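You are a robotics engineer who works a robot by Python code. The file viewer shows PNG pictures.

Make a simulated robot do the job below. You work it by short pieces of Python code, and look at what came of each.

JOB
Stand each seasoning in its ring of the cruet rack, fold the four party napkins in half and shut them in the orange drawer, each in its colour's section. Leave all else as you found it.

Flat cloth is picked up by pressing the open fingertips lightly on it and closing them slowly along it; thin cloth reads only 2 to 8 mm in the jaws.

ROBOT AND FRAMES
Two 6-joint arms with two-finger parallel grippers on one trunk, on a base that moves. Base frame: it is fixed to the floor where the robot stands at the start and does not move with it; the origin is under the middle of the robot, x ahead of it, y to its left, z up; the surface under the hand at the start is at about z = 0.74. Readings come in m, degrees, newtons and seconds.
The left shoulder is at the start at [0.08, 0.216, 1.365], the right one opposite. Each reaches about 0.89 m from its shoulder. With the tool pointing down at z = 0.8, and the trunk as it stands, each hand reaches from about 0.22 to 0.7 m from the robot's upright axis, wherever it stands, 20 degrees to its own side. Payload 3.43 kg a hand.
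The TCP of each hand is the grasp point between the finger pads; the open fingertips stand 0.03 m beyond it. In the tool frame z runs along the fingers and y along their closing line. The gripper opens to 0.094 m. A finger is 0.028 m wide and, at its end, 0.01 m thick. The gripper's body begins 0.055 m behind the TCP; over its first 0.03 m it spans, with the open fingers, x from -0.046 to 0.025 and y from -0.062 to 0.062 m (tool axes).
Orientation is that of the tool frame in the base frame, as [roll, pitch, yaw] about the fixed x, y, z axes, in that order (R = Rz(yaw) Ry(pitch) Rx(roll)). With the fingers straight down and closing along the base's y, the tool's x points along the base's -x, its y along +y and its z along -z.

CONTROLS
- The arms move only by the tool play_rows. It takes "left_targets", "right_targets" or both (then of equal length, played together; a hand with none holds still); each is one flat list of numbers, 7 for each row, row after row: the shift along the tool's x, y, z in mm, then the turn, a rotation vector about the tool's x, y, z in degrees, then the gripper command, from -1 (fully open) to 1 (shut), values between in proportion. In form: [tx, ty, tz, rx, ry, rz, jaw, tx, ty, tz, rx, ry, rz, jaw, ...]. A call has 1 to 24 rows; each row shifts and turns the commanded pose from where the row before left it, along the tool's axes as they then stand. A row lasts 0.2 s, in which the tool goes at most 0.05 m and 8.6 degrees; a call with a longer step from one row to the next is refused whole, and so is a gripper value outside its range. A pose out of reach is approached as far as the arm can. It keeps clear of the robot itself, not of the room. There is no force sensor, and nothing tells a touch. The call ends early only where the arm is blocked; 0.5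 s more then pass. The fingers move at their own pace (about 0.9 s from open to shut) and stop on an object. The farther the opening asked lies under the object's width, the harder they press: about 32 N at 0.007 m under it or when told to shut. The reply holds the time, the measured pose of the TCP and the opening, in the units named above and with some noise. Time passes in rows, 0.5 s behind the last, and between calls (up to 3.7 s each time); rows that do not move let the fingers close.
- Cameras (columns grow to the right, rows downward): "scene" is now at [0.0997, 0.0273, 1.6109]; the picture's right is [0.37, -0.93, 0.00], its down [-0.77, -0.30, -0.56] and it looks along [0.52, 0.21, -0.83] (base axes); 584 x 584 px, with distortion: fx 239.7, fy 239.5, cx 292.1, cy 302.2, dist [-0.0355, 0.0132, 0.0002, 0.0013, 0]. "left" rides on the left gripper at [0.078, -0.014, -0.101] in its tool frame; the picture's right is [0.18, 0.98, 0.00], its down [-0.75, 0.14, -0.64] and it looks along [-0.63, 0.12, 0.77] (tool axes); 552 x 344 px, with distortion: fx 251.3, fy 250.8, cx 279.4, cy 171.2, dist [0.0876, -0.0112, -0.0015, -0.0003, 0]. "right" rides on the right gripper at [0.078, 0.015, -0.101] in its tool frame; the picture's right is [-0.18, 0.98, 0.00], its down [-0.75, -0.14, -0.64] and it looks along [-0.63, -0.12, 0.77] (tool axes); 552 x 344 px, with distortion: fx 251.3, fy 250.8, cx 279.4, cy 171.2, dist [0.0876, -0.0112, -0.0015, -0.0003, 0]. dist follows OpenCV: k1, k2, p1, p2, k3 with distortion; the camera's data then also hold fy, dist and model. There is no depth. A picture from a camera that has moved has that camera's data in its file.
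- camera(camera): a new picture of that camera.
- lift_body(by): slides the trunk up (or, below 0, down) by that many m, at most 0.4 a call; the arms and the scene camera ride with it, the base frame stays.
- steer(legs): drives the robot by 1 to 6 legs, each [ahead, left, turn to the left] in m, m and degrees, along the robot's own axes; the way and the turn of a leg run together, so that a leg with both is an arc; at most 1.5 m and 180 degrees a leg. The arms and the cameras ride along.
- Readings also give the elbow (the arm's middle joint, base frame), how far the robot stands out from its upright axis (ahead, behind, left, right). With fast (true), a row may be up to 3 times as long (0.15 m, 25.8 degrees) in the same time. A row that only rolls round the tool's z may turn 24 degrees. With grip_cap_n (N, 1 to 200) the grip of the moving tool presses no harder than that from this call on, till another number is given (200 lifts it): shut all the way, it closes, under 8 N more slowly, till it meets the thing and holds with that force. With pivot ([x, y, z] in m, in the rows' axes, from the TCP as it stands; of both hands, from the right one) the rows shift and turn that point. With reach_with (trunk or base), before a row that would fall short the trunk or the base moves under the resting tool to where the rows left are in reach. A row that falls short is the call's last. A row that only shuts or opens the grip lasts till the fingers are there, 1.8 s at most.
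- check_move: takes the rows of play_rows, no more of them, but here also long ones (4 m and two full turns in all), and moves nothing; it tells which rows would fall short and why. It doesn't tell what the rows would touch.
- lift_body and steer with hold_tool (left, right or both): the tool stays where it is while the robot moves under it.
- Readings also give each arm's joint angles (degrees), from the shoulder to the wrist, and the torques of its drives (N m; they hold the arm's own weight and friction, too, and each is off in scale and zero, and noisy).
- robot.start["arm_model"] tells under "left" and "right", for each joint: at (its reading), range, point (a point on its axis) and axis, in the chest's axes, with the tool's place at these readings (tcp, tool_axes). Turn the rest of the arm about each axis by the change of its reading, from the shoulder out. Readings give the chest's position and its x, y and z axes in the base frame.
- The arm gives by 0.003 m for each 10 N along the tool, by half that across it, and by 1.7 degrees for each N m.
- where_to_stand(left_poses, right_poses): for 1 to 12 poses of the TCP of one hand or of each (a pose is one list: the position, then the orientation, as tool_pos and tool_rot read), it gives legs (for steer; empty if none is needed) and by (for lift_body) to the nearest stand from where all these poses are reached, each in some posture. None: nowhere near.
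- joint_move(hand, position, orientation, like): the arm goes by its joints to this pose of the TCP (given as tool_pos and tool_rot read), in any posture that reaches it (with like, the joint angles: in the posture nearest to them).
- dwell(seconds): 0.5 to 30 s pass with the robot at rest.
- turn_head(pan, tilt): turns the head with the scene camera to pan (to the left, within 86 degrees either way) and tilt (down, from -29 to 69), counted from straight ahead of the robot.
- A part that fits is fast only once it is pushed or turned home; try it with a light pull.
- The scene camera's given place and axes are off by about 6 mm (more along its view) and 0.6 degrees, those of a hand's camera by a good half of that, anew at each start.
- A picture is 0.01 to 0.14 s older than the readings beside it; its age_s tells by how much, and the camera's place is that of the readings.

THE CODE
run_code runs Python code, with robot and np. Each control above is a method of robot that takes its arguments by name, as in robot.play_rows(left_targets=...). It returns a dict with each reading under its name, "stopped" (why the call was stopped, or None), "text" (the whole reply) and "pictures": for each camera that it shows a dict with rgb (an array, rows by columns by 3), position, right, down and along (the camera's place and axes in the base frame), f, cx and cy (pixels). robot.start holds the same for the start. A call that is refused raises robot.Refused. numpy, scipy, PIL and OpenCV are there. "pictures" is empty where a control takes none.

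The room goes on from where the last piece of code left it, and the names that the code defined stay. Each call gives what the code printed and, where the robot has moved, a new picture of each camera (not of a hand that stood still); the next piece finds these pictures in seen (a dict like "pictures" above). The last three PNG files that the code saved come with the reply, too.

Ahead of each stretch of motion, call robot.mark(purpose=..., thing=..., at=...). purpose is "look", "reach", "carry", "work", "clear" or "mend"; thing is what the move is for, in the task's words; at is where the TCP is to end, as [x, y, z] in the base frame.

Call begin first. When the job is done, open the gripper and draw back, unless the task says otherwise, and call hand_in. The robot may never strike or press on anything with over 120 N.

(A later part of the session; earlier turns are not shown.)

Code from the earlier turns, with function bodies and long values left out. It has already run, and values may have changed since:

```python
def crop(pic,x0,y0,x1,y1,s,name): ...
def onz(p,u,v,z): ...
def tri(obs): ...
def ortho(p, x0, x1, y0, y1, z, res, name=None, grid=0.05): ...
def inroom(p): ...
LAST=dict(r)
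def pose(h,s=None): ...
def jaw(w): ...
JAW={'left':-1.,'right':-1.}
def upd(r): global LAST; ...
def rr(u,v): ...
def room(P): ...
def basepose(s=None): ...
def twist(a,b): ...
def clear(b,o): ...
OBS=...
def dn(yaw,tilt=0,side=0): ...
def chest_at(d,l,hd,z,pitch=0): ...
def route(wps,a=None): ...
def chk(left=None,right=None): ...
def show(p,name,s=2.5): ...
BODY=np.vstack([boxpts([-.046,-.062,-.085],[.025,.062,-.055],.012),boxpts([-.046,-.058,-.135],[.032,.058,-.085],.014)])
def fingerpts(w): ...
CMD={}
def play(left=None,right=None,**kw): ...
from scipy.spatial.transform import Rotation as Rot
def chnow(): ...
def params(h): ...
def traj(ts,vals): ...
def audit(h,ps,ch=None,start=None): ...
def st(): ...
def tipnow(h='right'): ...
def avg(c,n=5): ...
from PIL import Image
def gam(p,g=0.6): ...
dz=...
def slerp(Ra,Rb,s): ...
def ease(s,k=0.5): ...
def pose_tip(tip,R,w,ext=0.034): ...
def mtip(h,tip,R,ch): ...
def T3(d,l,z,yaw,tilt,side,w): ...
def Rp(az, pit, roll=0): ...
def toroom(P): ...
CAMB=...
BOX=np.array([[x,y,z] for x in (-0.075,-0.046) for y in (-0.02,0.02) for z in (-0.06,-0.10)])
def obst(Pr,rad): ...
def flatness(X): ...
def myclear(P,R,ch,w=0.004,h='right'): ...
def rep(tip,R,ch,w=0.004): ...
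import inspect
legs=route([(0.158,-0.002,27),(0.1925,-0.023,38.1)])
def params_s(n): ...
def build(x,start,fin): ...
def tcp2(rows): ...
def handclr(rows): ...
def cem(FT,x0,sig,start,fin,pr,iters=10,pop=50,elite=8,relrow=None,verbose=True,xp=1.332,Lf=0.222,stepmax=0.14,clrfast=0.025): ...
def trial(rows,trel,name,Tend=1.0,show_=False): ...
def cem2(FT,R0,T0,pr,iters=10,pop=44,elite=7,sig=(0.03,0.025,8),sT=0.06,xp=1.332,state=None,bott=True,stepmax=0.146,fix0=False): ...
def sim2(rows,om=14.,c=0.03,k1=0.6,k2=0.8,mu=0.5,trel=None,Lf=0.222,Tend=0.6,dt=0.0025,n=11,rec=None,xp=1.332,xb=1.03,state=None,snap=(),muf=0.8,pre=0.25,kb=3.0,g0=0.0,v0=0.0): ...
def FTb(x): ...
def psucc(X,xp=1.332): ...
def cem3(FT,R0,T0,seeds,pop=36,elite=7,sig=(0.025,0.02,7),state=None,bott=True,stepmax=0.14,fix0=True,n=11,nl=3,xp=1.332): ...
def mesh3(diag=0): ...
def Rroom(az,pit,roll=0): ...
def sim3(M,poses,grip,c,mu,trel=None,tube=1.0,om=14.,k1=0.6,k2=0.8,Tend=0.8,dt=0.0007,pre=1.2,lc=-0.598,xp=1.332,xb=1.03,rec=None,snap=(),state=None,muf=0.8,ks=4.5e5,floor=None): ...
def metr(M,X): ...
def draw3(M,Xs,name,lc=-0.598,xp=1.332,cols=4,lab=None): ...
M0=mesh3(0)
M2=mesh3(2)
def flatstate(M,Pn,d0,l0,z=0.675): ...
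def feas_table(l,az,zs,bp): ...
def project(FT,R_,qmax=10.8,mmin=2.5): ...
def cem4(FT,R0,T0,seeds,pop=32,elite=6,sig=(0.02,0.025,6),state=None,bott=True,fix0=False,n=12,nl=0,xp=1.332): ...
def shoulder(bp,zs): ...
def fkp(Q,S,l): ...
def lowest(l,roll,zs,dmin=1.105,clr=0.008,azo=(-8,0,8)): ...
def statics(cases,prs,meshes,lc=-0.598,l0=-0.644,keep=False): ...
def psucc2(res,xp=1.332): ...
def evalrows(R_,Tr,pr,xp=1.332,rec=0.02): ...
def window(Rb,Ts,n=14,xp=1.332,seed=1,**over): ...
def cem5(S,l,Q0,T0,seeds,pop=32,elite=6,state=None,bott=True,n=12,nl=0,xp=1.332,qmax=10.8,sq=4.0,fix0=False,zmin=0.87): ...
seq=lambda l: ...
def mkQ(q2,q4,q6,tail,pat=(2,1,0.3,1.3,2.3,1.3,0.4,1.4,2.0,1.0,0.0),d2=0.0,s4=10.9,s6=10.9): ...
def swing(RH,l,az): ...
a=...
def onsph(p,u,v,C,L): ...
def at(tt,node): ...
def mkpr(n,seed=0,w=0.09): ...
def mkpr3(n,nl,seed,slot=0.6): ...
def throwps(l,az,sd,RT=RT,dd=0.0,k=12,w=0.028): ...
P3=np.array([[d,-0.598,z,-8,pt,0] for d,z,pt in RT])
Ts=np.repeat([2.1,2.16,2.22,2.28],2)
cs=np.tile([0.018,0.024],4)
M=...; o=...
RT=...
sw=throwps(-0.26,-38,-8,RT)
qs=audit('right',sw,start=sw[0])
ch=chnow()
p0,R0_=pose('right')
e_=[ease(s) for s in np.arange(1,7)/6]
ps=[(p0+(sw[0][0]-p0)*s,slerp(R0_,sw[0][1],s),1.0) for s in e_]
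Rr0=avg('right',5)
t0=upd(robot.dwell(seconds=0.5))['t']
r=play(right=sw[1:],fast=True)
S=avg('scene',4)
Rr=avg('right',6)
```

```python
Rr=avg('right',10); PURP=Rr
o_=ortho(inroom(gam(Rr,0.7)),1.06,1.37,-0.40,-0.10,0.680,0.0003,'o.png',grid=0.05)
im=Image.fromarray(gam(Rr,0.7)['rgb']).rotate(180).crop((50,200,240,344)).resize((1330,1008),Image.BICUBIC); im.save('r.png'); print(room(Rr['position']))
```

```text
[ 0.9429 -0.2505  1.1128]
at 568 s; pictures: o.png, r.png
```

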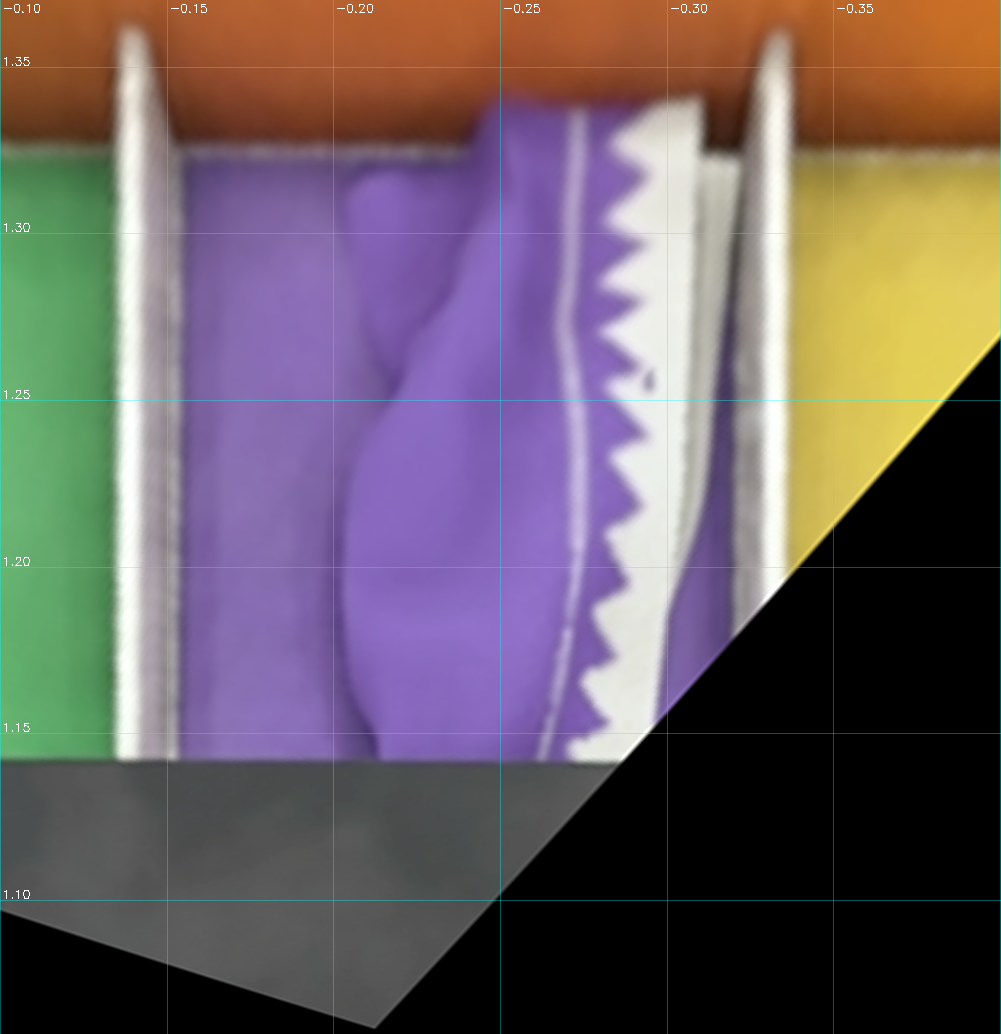

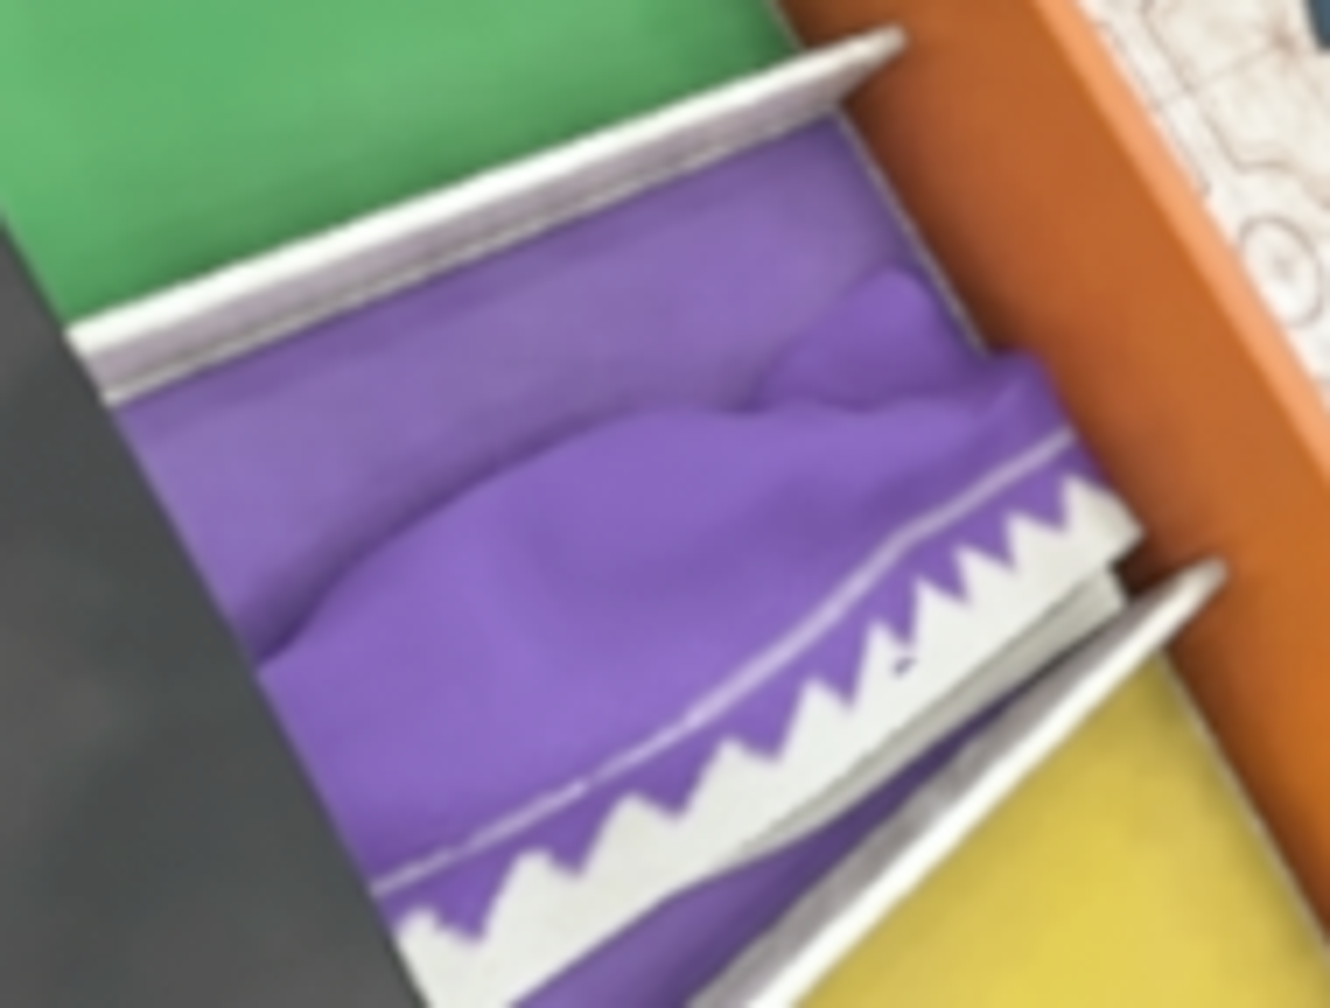

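```python
import types
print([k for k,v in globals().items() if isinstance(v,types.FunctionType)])
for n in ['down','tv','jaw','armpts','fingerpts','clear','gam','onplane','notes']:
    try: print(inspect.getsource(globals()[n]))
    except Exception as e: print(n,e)
print(OBS.keys(), BODY.min(0),BODY.max(0),CAMB.min(0),CAMB.max(0),BOX.min(0),BOX.max(0))
```

```text
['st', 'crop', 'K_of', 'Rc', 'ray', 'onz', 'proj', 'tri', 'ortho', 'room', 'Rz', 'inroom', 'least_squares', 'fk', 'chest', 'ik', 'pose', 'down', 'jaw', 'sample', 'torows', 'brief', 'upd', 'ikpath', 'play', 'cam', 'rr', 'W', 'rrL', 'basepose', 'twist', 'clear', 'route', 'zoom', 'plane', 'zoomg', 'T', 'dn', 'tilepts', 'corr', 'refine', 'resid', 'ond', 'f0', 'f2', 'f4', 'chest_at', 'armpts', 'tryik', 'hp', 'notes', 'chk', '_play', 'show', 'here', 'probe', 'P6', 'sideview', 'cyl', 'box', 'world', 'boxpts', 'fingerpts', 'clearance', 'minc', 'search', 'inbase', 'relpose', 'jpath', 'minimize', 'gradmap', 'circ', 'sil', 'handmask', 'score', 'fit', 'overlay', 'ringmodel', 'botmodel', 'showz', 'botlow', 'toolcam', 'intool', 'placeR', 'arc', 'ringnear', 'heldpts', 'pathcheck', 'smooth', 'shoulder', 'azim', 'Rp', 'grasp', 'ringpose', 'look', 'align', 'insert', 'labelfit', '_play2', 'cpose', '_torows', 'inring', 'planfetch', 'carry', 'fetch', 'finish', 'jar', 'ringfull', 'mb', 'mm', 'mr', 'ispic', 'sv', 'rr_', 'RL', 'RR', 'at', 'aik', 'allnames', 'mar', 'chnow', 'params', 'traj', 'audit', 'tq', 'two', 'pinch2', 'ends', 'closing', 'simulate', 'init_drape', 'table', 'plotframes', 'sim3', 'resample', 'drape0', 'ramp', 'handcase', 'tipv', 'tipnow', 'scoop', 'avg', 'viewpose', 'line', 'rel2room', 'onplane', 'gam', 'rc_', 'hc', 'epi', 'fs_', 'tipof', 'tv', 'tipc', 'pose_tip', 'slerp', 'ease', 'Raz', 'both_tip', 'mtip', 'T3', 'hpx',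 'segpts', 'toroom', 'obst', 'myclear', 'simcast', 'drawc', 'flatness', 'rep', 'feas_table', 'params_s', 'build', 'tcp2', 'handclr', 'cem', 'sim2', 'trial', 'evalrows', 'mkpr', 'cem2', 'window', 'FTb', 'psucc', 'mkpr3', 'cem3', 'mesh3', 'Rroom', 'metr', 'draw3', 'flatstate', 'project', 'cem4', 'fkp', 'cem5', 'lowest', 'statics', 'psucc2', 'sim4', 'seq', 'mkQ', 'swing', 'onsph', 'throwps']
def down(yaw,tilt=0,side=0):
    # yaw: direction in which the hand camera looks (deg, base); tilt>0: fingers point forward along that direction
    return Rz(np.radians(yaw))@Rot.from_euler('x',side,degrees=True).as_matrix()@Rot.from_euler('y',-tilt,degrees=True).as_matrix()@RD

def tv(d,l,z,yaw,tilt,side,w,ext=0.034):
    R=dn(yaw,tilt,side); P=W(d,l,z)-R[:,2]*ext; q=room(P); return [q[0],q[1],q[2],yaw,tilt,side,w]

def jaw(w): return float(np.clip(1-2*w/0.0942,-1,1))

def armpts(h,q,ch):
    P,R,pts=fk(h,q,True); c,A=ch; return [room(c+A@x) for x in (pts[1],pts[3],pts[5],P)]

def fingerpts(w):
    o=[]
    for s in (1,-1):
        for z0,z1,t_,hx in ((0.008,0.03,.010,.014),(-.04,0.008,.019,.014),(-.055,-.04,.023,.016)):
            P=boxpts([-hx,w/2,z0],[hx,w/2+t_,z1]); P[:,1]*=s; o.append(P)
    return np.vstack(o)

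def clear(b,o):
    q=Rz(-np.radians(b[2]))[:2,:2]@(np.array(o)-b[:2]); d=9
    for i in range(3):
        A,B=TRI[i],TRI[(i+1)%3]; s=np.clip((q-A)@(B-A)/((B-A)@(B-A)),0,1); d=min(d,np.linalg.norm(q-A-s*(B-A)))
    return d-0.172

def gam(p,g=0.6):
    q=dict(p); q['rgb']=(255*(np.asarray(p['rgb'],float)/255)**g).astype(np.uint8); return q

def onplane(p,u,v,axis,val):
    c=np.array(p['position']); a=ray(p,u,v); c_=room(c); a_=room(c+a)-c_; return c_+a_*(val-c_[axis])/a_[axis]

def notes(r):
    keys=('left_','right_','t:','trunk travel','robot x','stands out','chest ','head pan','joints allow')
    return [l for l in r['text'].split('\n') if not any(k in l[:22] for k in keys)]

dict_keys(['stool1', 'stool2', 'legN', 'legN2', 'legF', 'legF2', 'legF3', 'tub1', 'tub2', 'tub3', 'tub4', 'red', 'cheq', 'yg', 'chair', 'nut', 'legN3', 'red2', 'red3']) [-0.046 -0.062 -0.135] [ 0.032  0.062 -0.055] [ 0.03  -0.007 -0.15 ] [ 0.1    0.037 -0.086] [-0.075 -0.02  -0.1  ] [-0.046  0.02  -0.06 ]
at 568 s; pictures: none, as the robot has not moved
```

```python
def bclr(b): return min(clear(np.array(b,float),o) for o in OBS.values())
for b in [(0.148,0,-12),(0.148,0,-22),(0.148,0,-32),(0.14,0,-22),(0.13,-0.01,-22),(0.13,0,-32),(0.12,-0.02,-22),(0.10,-0.04,-20),(0.08,-0.08,-20),(0.06,-0.12,-15)]:
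    print(b,'clr %.3f'%bclr(b))
    for zs in (1.28,1.347):
        ch=chest_at(*b,zs)
        print('   ',zs,'Lp',[mtip('left',(0.515,-0.397,0.789),dn(90,t,-4),ch) for t in (0,-12,-24)],'Ll',mtip('left',(0.56,-0.37,0.89),dn(80,-29,-8),ch),'Rs',[mtip('right',(0.55,-0.51,0.868),dn(y,52,0),ch) for y in (60,75)],'Rc',[mtip('right',(0.56,-0.385,0.846),dn(y,54,0),ch) for y in (60,72,85)],'| Y',[mtip('left',(0.675,-0.392,0.789),dn(90,t,s),ch) for t,s in ((-12,-4),(-24,-4))])
```

```text
(0.148, 0, -12) clr 0.044
    1.28 Lp ['-29.2 q4', '  4.2 q4', ' 17.8 q4'] Ll  26.6 q6 Rs [' -5.0 q6', '-10.9 q6'] Rc ['  0.7 q6', ' -6.0 q6', '-12.2 q6'] | Y ['-35.8 q4', '-31.0 q4']
    1.347 Lp ['-35.8 q4', '-14.9 q4', '  3.7 q4'] Ll  27.0 q4 Rs ['  2.5 q6', ' -1.8 q4'] Rc ['  7.5 q6', '  1.2 q6', ' -4.0 q6'] | Y ['-35.8 q4', '-35.8 q4']
(0.148, 0, -22) clr 0.046
    1.28 Lp [' -0.4 q4', ' 13.1 q7', ' 15.5 q7'] Ll  23.1 q6 Rs [' -0.6 q6', ' -5.8 q6'] Rc ['  4.8 q6', ' -1.8 q6', ' -7.7 q6'] | Y ['-18.4 q4', '  1.5 q4']
    1.347 Lp ['-24.5 q4', '  4.2 q4', ' 16.5 q4'] Ll  33.4 q7 Rs ['  7.0 q4', '-15.3 q4'] Rc [' 11.7 q6', '  5.6 q6', '  1.0 q6'] | Y ['-35.8 q4', '-22.3 q4']
(0.148, 0, -32) clr 0.031
    1.28 Lp [' 10.0 q7', ' 11.5 q7', ' 13.5 q7'] Ll  19.9 q6 Rs ['  4.3 q6', '-11.7 q4'] Rc ['  8.6 q6', '  2.3 q6', ' -2.8 q6'] | Y ['  5.7 q4', ' 17.2 q4']
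    1.347 Lp ['  1.2 q4', ' 11.5 q7', ' 14.6 q7'] Ll  30.6 q6 Rs [' -5.8 q4', '-35.8 q4'] Rc [' 15.7 q6', '  6.4 q4', '-12.7 q4'] | Y ['-12.3 q4', '  3.1 q4']
(0.14, 0, -22) clr 0.054
    1.28 Lp [' -1.8 q4', ' 13.9 q7', ' 16.3 q7'] Ll  23.3 q6 Rs ['  0.3 q6', ' -4.6 q6'] Rc ['  5.6 q6', ' -1.0 q6', ' -6.8 q6'] | Y ['-24.0 q4', ' -0.9 q4']
    1.347 Lp ['-29.6 q4', '  3.0 q4', ' 15.4 q4'] Ll  33.7 q6 Rs ['  5.1 q4', '-19.9 q4'] Rc [' 12.5 q6', '  6.5 q6', '  2.0 q4'] | Y ['-35.8 q4', '-31.5 q4']
(0.13, -0.01, -22) clr 0.064
    1.28 Lp ['  1.2 q4', ' 15.2 q7', ' 17.7 q7'] Ll  22.7 q6 Rs ['  1.3 q6', ' -3.8 q6'] Rc ['  7.0 q6', '  0.4 q6', ' -5.5 q6'] | Y ['-21.0 q4', ' -0.1 q4']
    1.347 Lp ['-20.4 q4', '  5.3 q4', ' 17.0 q4'] Ll  33.0 q6 Rs ['  5.9 q4', '-18.5 q4'] Rc [' 13.9 q6', '  7.8 q6', '  1.4 q4'] | Y ['-35.8 q4', '-27.5 q4']
(0.13, 0, -32) clr 0.049
    1.28 Lp [' 11.7 q7', ' 13.3 q7', ' 15.5 q7'] Ll  20.3 q6 Rs ['  5.6 q4', '-23.2 q4'] Rc [' 10.5 q6', '  4.4 q6', ' -0.2 q6'] | Y ['  1.0 q4', ' 13.4 q4']
    1.347 Lp [' -1.5 q4', ' 13.4 q7', ' 16.8 q7'] Ll  30.9 q6 Rs ['-13.0 q4', '-35.8 q4'] Rc [' 15.0 q4', '  0.7 q4', '-27.5 q4'] | Y ['-21.6 q4', ' -2.0 q4']
(0.12, -0.02, -22) clr 0.074
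    1.28 Lp ['  3.9 q4', ' 16.5 q7', ' 19.2 q7'] Ll  22.1 q6 Rs ['  2.3 q6', ' -2.9 q6'] Rc ['  8.5 q6', '  1.7 q6', ' -4.2 q6'] | Y ['-18.9 q4', '  0.5 q4']
    1.347 Lp ['-15.1 q4', '  7.4 q4', ' 18.5 q4'] Ll  32.4 q6 Rs ['  6.6 q4', '-17.5 q4'] Rc [' 15.4 q6', '  9.1 q6', '  0.7 q4'] | Y ['-35.8 q4', '-25.3 q4']
(0.1, -0.04, -20) clr 0.085
    1.28 Lp ['  5.2 q4', ' 19.6 q7', ' 22.5 q7'] Ll  21.6 q6 Rs ['  3.6 q6', ' -2.2 q6'] Rc [' 10.7 q6', '  3.7 q6', ' -2.5 q6'] | Y ['-25.6 q4', ' -2.9 q4']
    1.347 Lp ['-12.8 q4', '  8.1 q4', ' 18.7 q4'] Ll  31.8 q6 Rs ['  9.5 q4', '-12.1 q4'] Rc [' 17.5 q6', ' 11.0 q6', '  1.6 q4'] | Y ['-35.8 q4', '-35.8 q4']
(0.08, -0.08, -20) clr 0.090
    1.28 Lp [' 15.6 q4', ' 22.9 q6', ' 26.4 q7'] Ll  18.8 q6 Rs ['  6.1 q6', ' -0.5 q6'] Rc [' 14.9 q6', '  7.6 q6', '  1.0 q6'] | Y [' -9.9 q4', '  3.8 q4']
    1.347 Lp ['  2.1 q4', ' 16.9 q4', ' 25.3 q4'] Ll  29.0 q6 Rs [' 13.4 q6', ' -3.9 q4'] Rc [' 21.8 q6', ' 14.7 q6', '  3.5 q4'] | Y ['-35.8 q4', '-17.3 q4']
(0.06, -0.12, -15) clr 0.090
    1.28 Lp [' 16.7 q6', ' 22.3 q6', ' 30.4 q6'] Ll  17.8 q6 Rs ['  7.1 q6', ' -0.4 q6'] Rc [' 17.6 q6', '  9.9 q6', '  2.7 q6'] | Y ['-15.2 q4', ' -0.8 q4']
    1.347 Lp ['  4.4 q4', ' 17.8 q4', ' 25.4 q4'] Ll  27.8 q6 Rs [' 14.1 q6', '  7.4 q6'] Rc [' 23.8 q2', ' 16.8 q6', ' 10.3 q6'] | Y ['-35.8 q4', '-31.1 q4']
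at 568 s; pictures: none, as the robot has not moved
```

```python
def handpts(h,P,R,w):
    C=CAMB.copy()
    if h=='left': C[:,1]*=-1
    wr=np.array([[0.048*np.cos(a),0.048*np.sin(a),z] for a in np.linspace(0,6.28,12) for z in (-0.14,-0.17,-0.2,-0.24)])
    return P+np.vstack([BODY,fingerpts(w),C,BOX,wr])@R.T
from scipy.spatial import cKDTree
def mutual(pl,pr_):
    wl=(1-pl[2])/2*0.0942; wr=(1-pr_[2])/2*0.0942
    return cKDTree(handpts('left',pl[0],pl[1],wl)).query(handpts('right',pr_[0],pr_[1],wr))[0].min()
def hclr(h,p):
    o=obst(toroom(handpts(h,p[0],p[1],(1-p[2])/2*0.0942)),0.0); k=min(o,key=o.get); return round(float(o[k]),3),k
def relto(p,ch_from,ch_to):
    Rm=ch_to[1]@ch_from[1].T; return (ch_to[0]+Rm@(p[0]-ch_from[0]),Rm@p[1],p[2])
def blend(a,b,n,lift=0.0):
    out=[]
    for i in range(1,n+1):
        s=ease(i/n); out.append((a[0]+(b[0]-a[0])*s+np.array([0,0,lift*np.sin(np.pi*s)]),slerp(a[1],b[1],s),a[2]+(b[2]-a[2])*min(1,2*i/n)))
    return out
def nrows(a,b,vs=0.034,va=5.6): return int(max(2,np.ceil(max(np.linalg.norm(a[0]-b[0])/vs,np.degrees(Rot.from_matrix(a[1].T@b[1]).magnitude())/va))))
SP=(0.08,-0.08,-18); ZP=1.325; chP=chest_at(*SP,ZP); chB=chest_at(*basepose(),ZP)
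Lpre=pose_tip((0.53,-0.33,0.94),dn(90,-12,-4),0.05,0.03); Rpre=pose_tip((0.56,-0.55,0.94),dn(65,50,0),0.05,0.03)
print(mtip('left',(0.53,-0.33,0.94),Lpre[1],chP),mtip('right',(0.56,-0.55,0.94),Rpre[1],chP),mutual(Lpre,Rpre),hclr('right',Rpre))
legs=route([(0.155,-0.004,25),SP]); print(legs)
dz=ZP-LAST['chest position'][2]; CMD.clear()
a={h:(pose(h)[0]+[0,0,dz],pose(h)[1],JAW[h]) for h in ('left','right')}; b={'left':relto(Lpre,chP,chB),'right':relto(Rpre,chP,chB)}
n=max(nrows(a[h],b[h]) for h in a); PS={h:blend(a[h],b[h],n) for h in a}
for h in a: print(room(b[h][0])); qs=audit(h,PS[h],ch=chB,start=a[h]); print(np.round(qs[::4]))
print(min(mutual(x,y) for x,y in zip(PS['left'],PS['right'])))
```

```text
2.1 q6   0.9 q6 0.15888543689792683 (0.139, 'table')
Traceback (most recent call last):
  File "code315", line 23, in <module>
    legs=route([(0.155,-0.004,25),SP]); print(legs)
  File "code29", line 6, in route
    l=twist(a,np.array(b,float));legs.append(l);T_.append(roll(a,l));a=np.array(b,float)
                                                          ~~~~^^^^^
TypeError: 'int' object is not callable
at 568 s; pictures: none, as the robot has not moved
```

```python
def rollout(a,l,n=40):
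    o=[np.array(a,float)]; p=np.array(a,float)
    for i in range(n):
        h=np.radians(p[2]+l[2]/n/2); p=p+np.array([(l[0]*np.cos(h)-l[1]*np.sin(h))/n,(l[0]*np.sin(h)+l[1]*np.cos(h))/n,l[2]/n]); o.append(p)
    return np.array(o)
def route(wps,a=None):
    a=basepose() if a is None else np.array(a,float); legs=[];T_=[]
    for b in wps:
        l=twist(a,np.array(b,float));legs.append([float(x) for x in l]);T_.append(rollout(a,l)); assert np.abs(T_[-1][-1]-np.array(b))[:2].max()<0.002; a=np.array(b,float)
    T_=np.vstack(T_); c={k:round(float(min(clear(b,o) for b in T_)),3) for k,o in OBS.items()}; print({k:v for k,v in c.items() if v<0.2},'nut centre %.3f'%np.hypot(T_[:,0]-0.845,T_[:,1]-0.517).min()); return legs
print({n:callable(globals().get(n)) for n in ['fk','pose','corr','Rz','ray','proj','room','W','down','jaw','ease','slerp','twist','clear','hp','ik','tq','chest','K_of','Rc','box','cyl','world','segpts','toroom','obst']})
ZP=1.335; chP=chest_at(*SP,ZP); chB=chest_at(*basepose(),ZP)
Lpre=pose_tip((0.54,-0.33,0.915),dn(90,-20,-4),0.05,0.03); Rpre=pose_tip((0.56,-0.54,0.905),dn(62,46,0),0.05,0.03)
print(mtip('left',(0.54,-0.33,0.915),Lpre[1],chP),mtip('right',(0.56,-0.54,0.905),Rpre[1],chP),mutual(Lpre,Rpre),hclr('right',Rpre))
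legs=route([(0.155,-0.004,25),SP]); print(legs)
dz=ZP-LAST['chest position'][2]; CMD.clear()
a={h:(pose(h)[0]+[0,0,dz],pose(h)[1],JAW[h]) for h in ('left','right')}; b={'left':relto(Lpre,chP,chB),'right':relto(Rpre,chP,chB)}
n=max(nrows(a[h],b[h]) for h in a); PS={h:blend(a[h],b[h],n) for h in a}
for h in a: print(room(b[h][0])); qs=audit(h,PS[h],ch=chB,start=a[h]); print(np.round(qs[::4]))
print(min(mutual(x,y) for x,y in zip(PS['left'],PS['right'])),min(hclr('right',p) for p in PS['right']))
for s in np.linspace(0,1,6):
    bb=np.array([0.155,-0.004,25])*(1-s)+np.array(SP)*s; c_=chest_at(*bb,ZP); print(np.round(bb,2),[(np.round(room(relto(p,chP,c_)[0]),2),hclr(h,relto(p,chP,c_))) for h,p in (('left',Lpre),('right',Rpre))])
```

```text
{'fk': True, 'pose': True, 'corr': True, 'Rz': True, 'ray': True, 'proj': True, 'room': True, 'W': True, 'down': True, 'jaw': True, 'ease': True, 'slerp': True, 'twist': True, 'clear': True, 'hp': True, 'ik': True, 'tq': True, 'chest': True, 'K_of': True, 'Rc': True, 'box': True, 'cyl': True, 'world': True, 'segpts': True, 'toroom': True, 'obst': True}
 13.3 q6   6.3 q6 0.16207043048753644 (0.105, 'table')
{'legN': 0.074, 'legN2': 0.105, 'red': 0.008, 'legN3': 0.049, 'red2': 0.038, 'red3': 0.042} nut centre 0.848
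[[-0.02027596804549042, 0.03278484297487015, -13.400000000000006], [-0.08139663007207668, -0.07298030507305792, -43.0]]
[0.6426 0.2276 0.9431]
left 19 rows; step 0.024 m 2.3 deg; margin (6.3, 'q4', 0) end q [ -31.   22.    0.   98.   10. -101.  142.]
[[  17.   -5.    0.  141.   18.  -99.   89.]
 [   2.   -3.    0.  138.   11. -101.  102.]
 [ -13.    3.    0.  129.    6. -105.  118.]
 [ -23.   11.    0.  116.    6. -105.  131.]
 [ -30.   19.    0.  103.    9. -103.  140.]]
[0.8484 0.1051 0.9258]
right 19 rows; step 0.035 m 6.8 deg; margin (-0.5, 'q6', 9) end q [  26.   32.    0.   68.   47. -109.  -94.]
[[  39.   57.    0.   85.  -25. -101.  -69.]
 [  38.   49.    0.   95.   -9. -110.  -72.]
 [  36.   40.    0.   98.   13. -115.  -73.]
 [  33.   33.    0.   91.   32. -114.  -78.]
 [  28.   32.    0.   75.   44. -110.  -89.]]
0.16207043048753647 (0.105, 'table')
[ 0.16 -0.   25.  ] [(array([0.65, 0.13, 0.94]), (0.118, 'table')), (array([ 0.83, -0.03,  0.93]), (0.105, 'table'))]
[ 0.14 -0.02 16.4 ] [(array([0.65, 0.04, 0.94]), (0.118, 'table')), (array([ 0.8 , -0.15,  0.93]), (0.105, 'table'))]
[ 0.12 -0.03  7.8 ] [(array([ 0.64, -0.05,  0.94]), (0.118, 'table')), (array([ 0.76, -0.26,  0.93]), (0.094, 'purple'))]
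[ 0.11 -0.05 -0.8 ] [(array([ 0.62, -0.14,  0.94]), (0.118, 'table')), (array([ 0.7 , -0.37,  0.93]), (0.082, 'purple'))]
[ 0.1  -0.06 -9.4 ] [(array([ 0.58, -0.23,  0.94]), (0.118, 'table')), (array([ 0.63, -0.47,  0.93]), (0.105, 'table'))]
[  0.08  -0.08 -18.  ] [(array([ 0.54, -0.32,  0.94]), (0.118, 'table')), (array([ 0.55, -0.56,  0.93]), (0.105, 'table'))]
at 568 s; pictures: none, as the robot has not moved
```

```python
best=None
for d1 in (0.10,0.12,0.14):
  for l1 in (-0.02,0.0,0.02):
    for h1 in (30,20,10):
        a0=basepose(); w=[(d1,l1,h1),SP]; T_=[];aa=a0
        for bb in w: T_.append(rollout(aa,twist(aa,np.array(bb,float)),12)); aa=np.array(bb,float)
        T_=np.vstack(T_); c=min(clear(x,o) for x in T_[2:] for o in OBS.values())
        if best is None or c>best[0]: best=(c,w)
print(best); print({k:round(clear(basepose(),o),3) for k,o in OBS.items() if clear(basepose(),o)<0.15})
legs=route(best[1]); print(legs)
PS['right']=blend(a['right'],b['right'],n,-0.04); audit('right',PS['right'],ch=chB,start=a['right']); print(min(hclr('right',p) for p in PS['right']),min(mutual(x,y) for x,y in zip(PS['left'],PS['right'])))
```

```text
(np.float64(0.038514696176177865), [(0.1, 0.02, 30), (0.08, -0.08, -18)])
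{'legN': np.float64(0.074), 'legN2': np.float64(0.105), 'red': np.float64(0.033), 'legN3': np.float64(0.049), 'red2': np.float64(0.043), 'red3': np.float64(0.079)}
{'legN': 0.074, 'legN2': 0.105, 'red': 0.033, 'legN3': 0.049, 'red2': 0.043, 'red3': 0.069} nut centre 0.848
[[-0.05082867684713837, 0.08440154126268079, -8.400000000000006], [-0.031249127400918623, -0.10026817309383167, -48.0]]
right 19 rows; step 0.036 m 6.8 deg; margin (4.6, 'q6', 9) end q [  26.   32.    0.   68.   47. -109.  -94.]
(0.105, 'table') 0.16207043048753647
at 568 s; pictures: none, as the robot has not moved
```

```python
robot.mark(purpose='clear',thing='purple napkin',at=[float(x) for x in b['right'][0]])
r=upd(robot.lift_body(by=float(dz))); CMD.clear(); print(r['stopped'],LAST['chest position'])
a={h:(pose(h)[0],pose(h)[1],JAW[h]) for h in ('left','right')}; chB=chnow(); chP=chest_at(*SP,LAST['chest position'][2]); b={'left':relto(Lpre,chP,chB),'right':relto(Rpre,chP,chB)}
PS={'left':blend(a['left'],b['left'],18),'right':blend(a['right'],b['right'],18,-0.04)}
for h in PS: audit(h,PS[h])
c_=chk(**PS); print(c_)
if 'every row' in c_:
    r=play(**PS); print(r['bad'],st())
    robot.mark(purpose='reach',thing='pink napkin',at=[float(x) for x in Lpre[0]])
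    r=upd(robot.steer(legs=route([(0.10,0.02,30),SP]))); CMD.clear(); print(r['stopped'],basepose(),tipnow('left'),tipnow('right'))
    r=upd(robot.turn_head(pan=-12,tilt=62))
    S=avg('scene',4); Rr=avg('right',4); Ll=avg('left',4); show(gam(Rr,0.8),'r.png',2.5); show(gam(Ll,0.8),'l.png',2.5); crop(S,142,150,442,450,4,'s.png')
```

```text
None [0.1795, 0.0814, 1.3349]
left 18 rows; step 0.026 m 2.4 deg; margin (6.0, 'q4', 0) end q [ -31.   22.    0.   98.   10. -101.  142.]
right 18 rows; step 0.038 m 7.2 deg; margin (4.5, 'q6', 8) end q [  26.   33.    0.   67.   47. -109.  -94.]
every row is in reach
False l z 0.9425 w 0.0504 tq [15.68  7.21  0.37] | r z 0.9252 w 0.0498 tq [19.78  6.3   0.1 ]
{'legN': 0.074, 'legN2': 0.105, 'red': 0.033, 'legN3': 0.049, 'red2': 0.043, 'red3': 0.069} nut centre 0.848
None [  0.0861  -0.082  -17.8   ] [ 0.5479 -0.3304  0.914 ] [ 0.5689 -0.5424  0.9049]
at 580 s; pictures: scene, right, left, r.png, l.png, s.png
```

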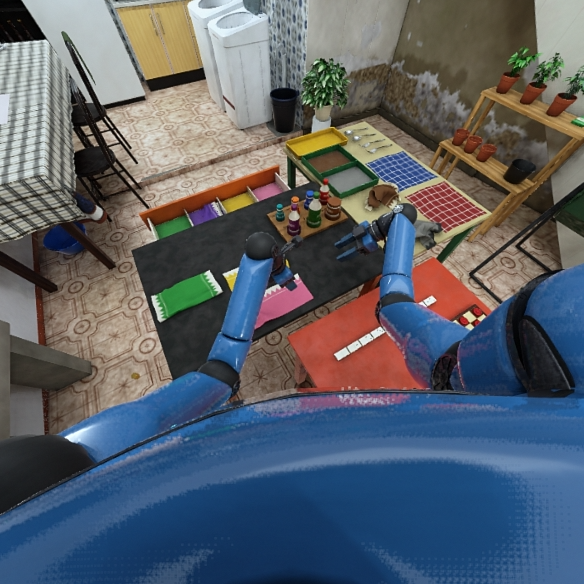

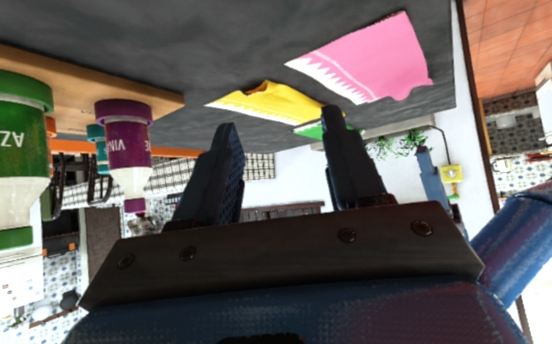

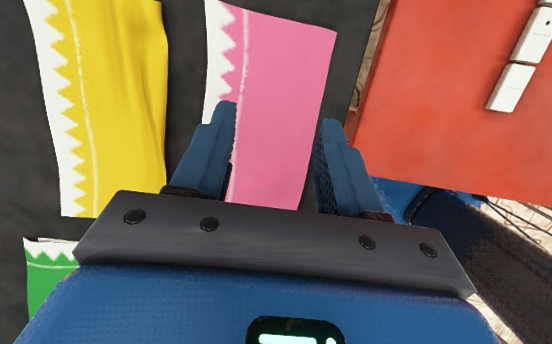

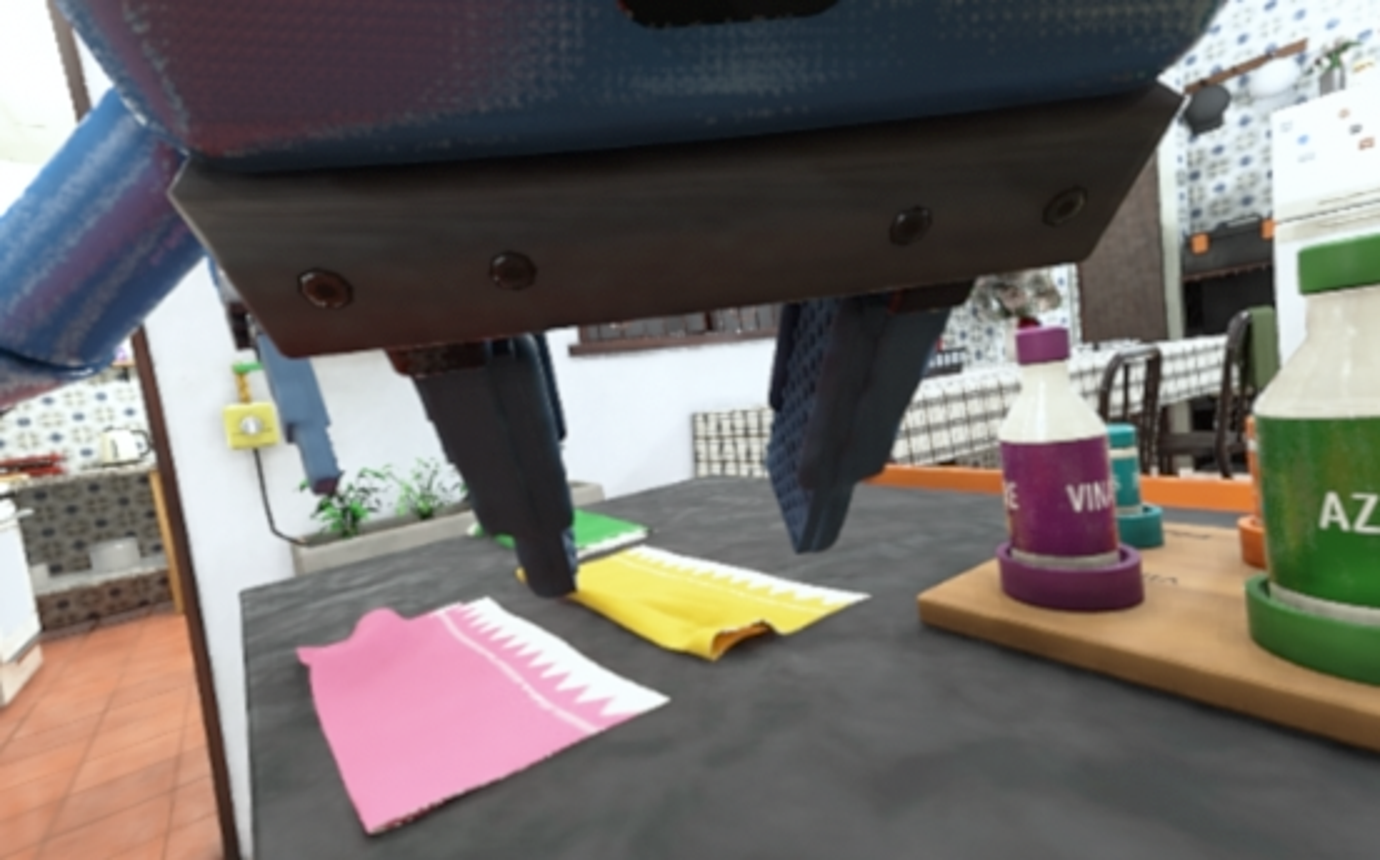

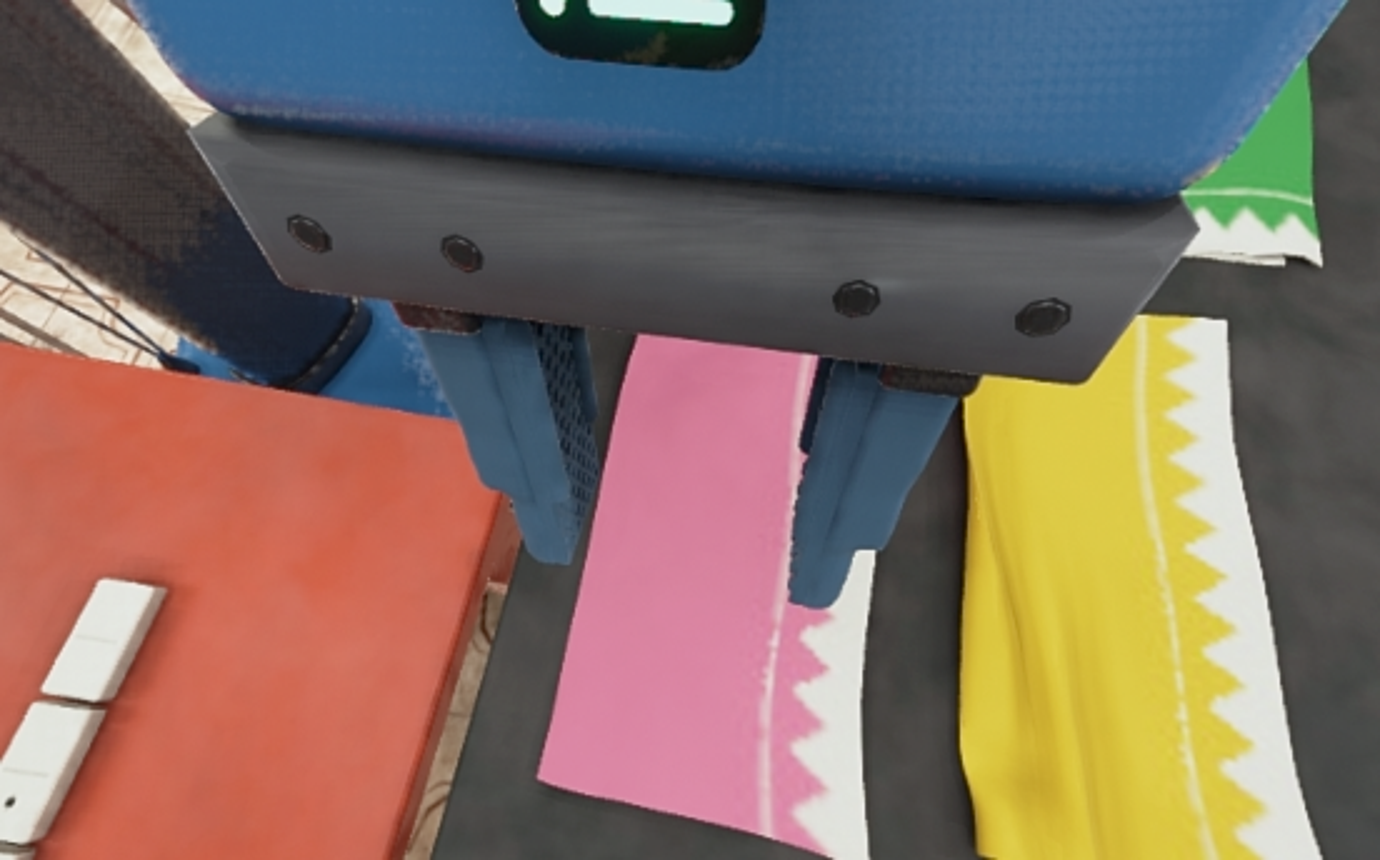

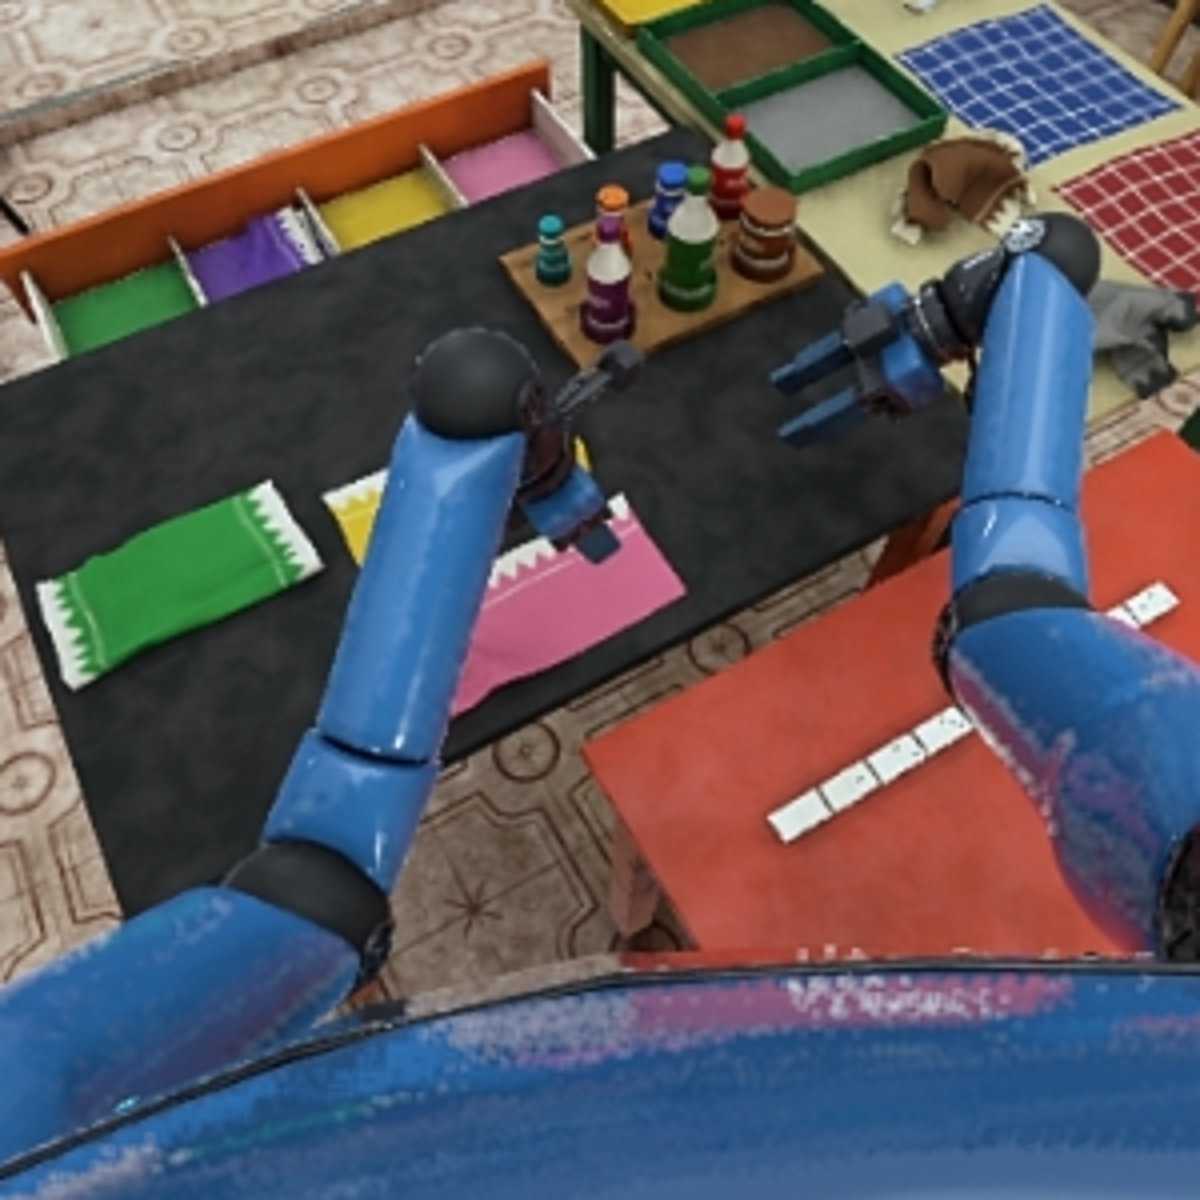

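```python
Rr=avg('right',10); Ll=avg('left',10)
print('fold corner',tri([(Rr,*rr(370,834)),(Ll,*rr(538,780))])[1],room(tri([(Rr,*rr(370,834)),(Ll,*rr(538,780))])[0]))
print('R',[np.round(room(onz(Rr,*rr(u,v),0.792)),4) for u,v in [(370,834),(668,701),(595,732),(712,659),(869,596),(785,634)]])
print('L',[np.round(room(onz(Ll,*rr(u,v),0.792)),4) for u,v in [(538,780),(582,552),(638,336),(770,838),(866,700),(875,550),(960,750),(978,850)]])
ortho(inroom(gam(Ll,0.8)),0.46,0.81,-0.46,-0.16,0.792,0.0003,'o.png',grid=0.02)
im=Image.fromarray(gam(Rr,0.8)['rgb']).rotate(180).crop((130,220,360,344)).resize((1380,744),Image.BICUBIC); im.save('r.png')
```

```text
fold corner [array([-0.9,  0.3]), array([0.7, 0.3])] [ 0.5065 -0.4117  0.7938]
R [array([ 0.5061, -0.4083,  0.792 ]), array([ 0.6293, -0.42  ,  0.792 ]), array([ 0.593, -0.416,  0.792]), array([ 0.6694, -0.4027,  0.792 ]), array([ 0.7863, -0.4122,  0.792 ]), array([ 0.7148, -0.4112,  0.792 ])]
L [array([ 0.5068, -0.4121,  0.792 ]), array([ 0.5023, -0.3269,  0.792 ]), array([ 0.5042, -0.2196,  0.792 ]), array([ 0.5955, -0.414 ,  0.792 ]), array([ 0.6269, -0.3616,  0.792 ]), array([ 0.6263, -0.3021,  0.792 ]), array([ 0.6628, -0.3715,  0.792 ]), array([ 0.6692, -0.4021,  0.792 ])]
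at 580 s; pictures: o.png, r.png
```

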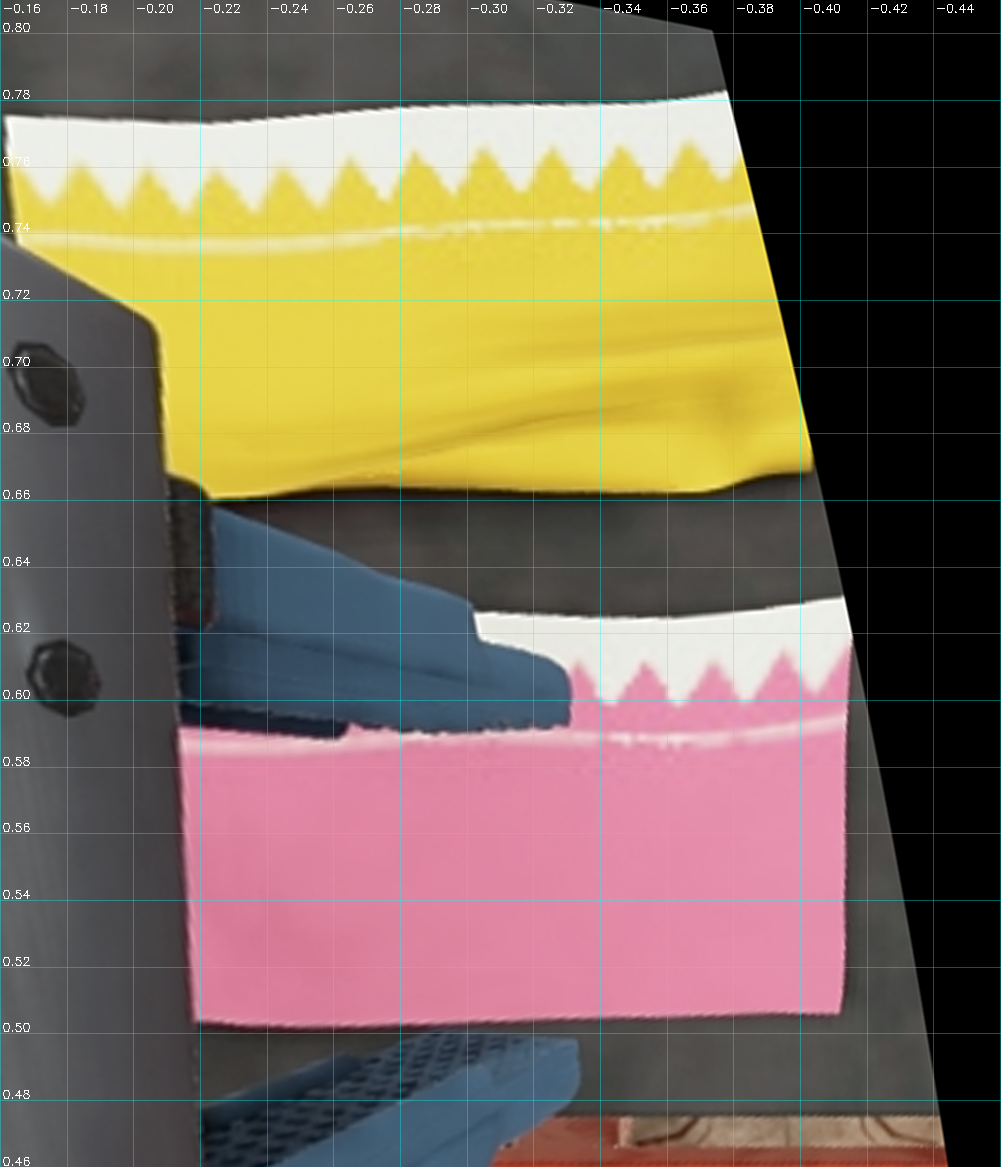

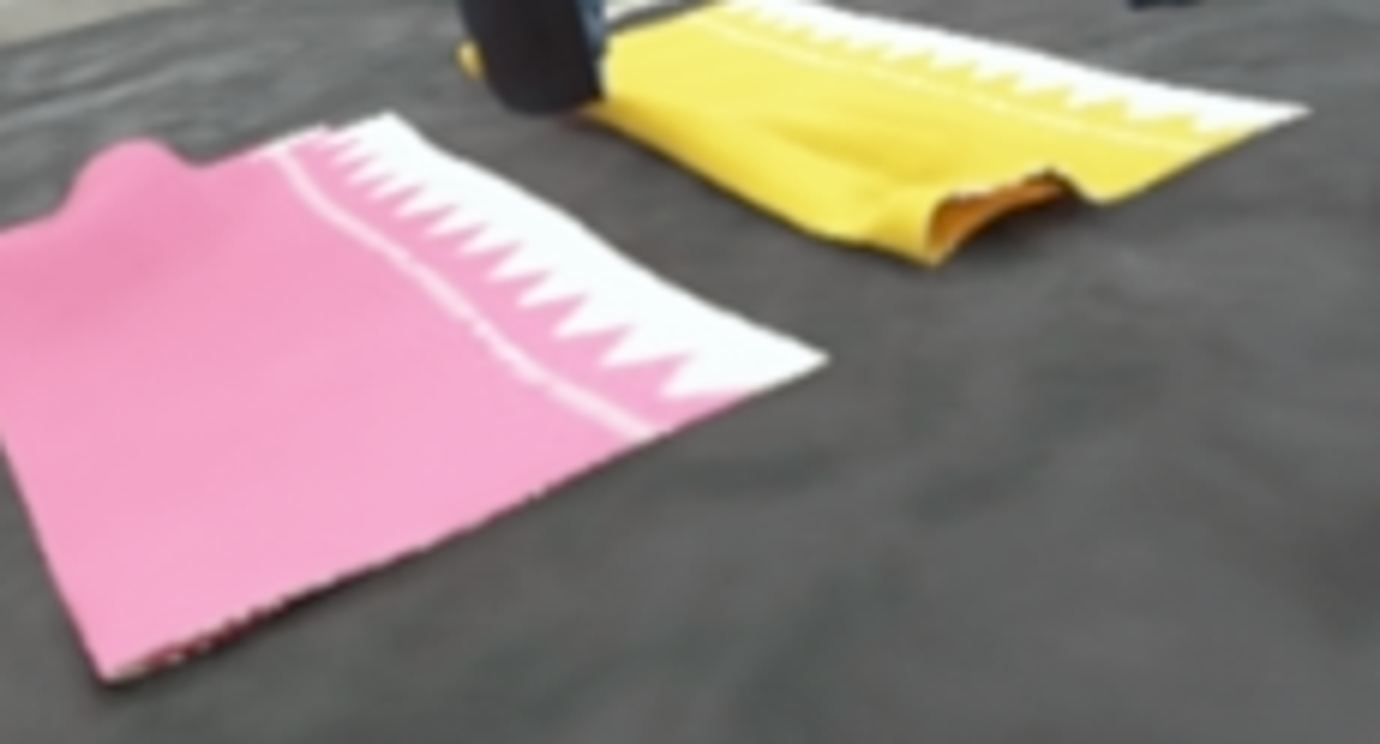

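```python
CMD.clear(); ch=chnow()
tl=tipnow('left'); pL=params('left'); tr=tipnow('right'); pR=params('right')
Lp=(0.5185,-0.394,0.790)
psL=traj([0,5,8,10],[T3(*tl,*pL[3:6],0.05),T3(0.521,-0.388,0.835,90,-8,-4,0.04),T3(Lp[0],Lp[1],0.799,90,-6,-4,0.038),T3(*Lp,90,-6,-4,0.038)])
psR=traj([0,10],[T3(*tr,*pR[3:6],0.05),T3(0.575,-0.535,0.872,66,52,0,0.05)])
audit('left',psL); audit('right',psR); print(min(mutual(x,y) for x,y in zip(psL,psR)),hclr('right',psR[-1]))
for y in (66,72,78): print(y,mtip('right',(0.60,-0.385,0.846),dn(y,54,0),ch))
c_=chk(left=psL,right=psR); print(c_)
if 'every row' in c_:
    robot.mark(purpose='reach',thing='pink napkin',at=[float(x) for x in psL[-1][0]])
    r=play(left=psL,right=psR); print(r['bad'],tipnow('left'),st())
    Rr=avg('right',6); Ll=avg('left',6); show(gam(Rr,0.8),'r.png',2.5); show(gam(Ll,0.8),'l.png',2.5)
```

```text
left 10 rows; step 0.027 m 3.3 deg; margin (11.4, 'q4', 9) end q [-42.  32.   0.  60.  -0. -85. 149.]
right 10 rows; step 0.004 m 0.7 deg; margin (2.1, 'q4', 9) end q [  27.   37.    0.   50.   50. -104. -105.]
0.04715790279603834 (0.071, 'table')
66  19.2 q6
72  13.9 q4
78   7.0 q4
every row is in reach
False [ 0.5178 -0.3938  0.7937] l z 0.8235 w 0.0377 tq [16.56  5.07  0.35] | r z 0.8918 w 0.0498 tq [20.59  5.57 -0.2 ]
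at 583 s; pictures: scene, right, left, r.png, l.png
```

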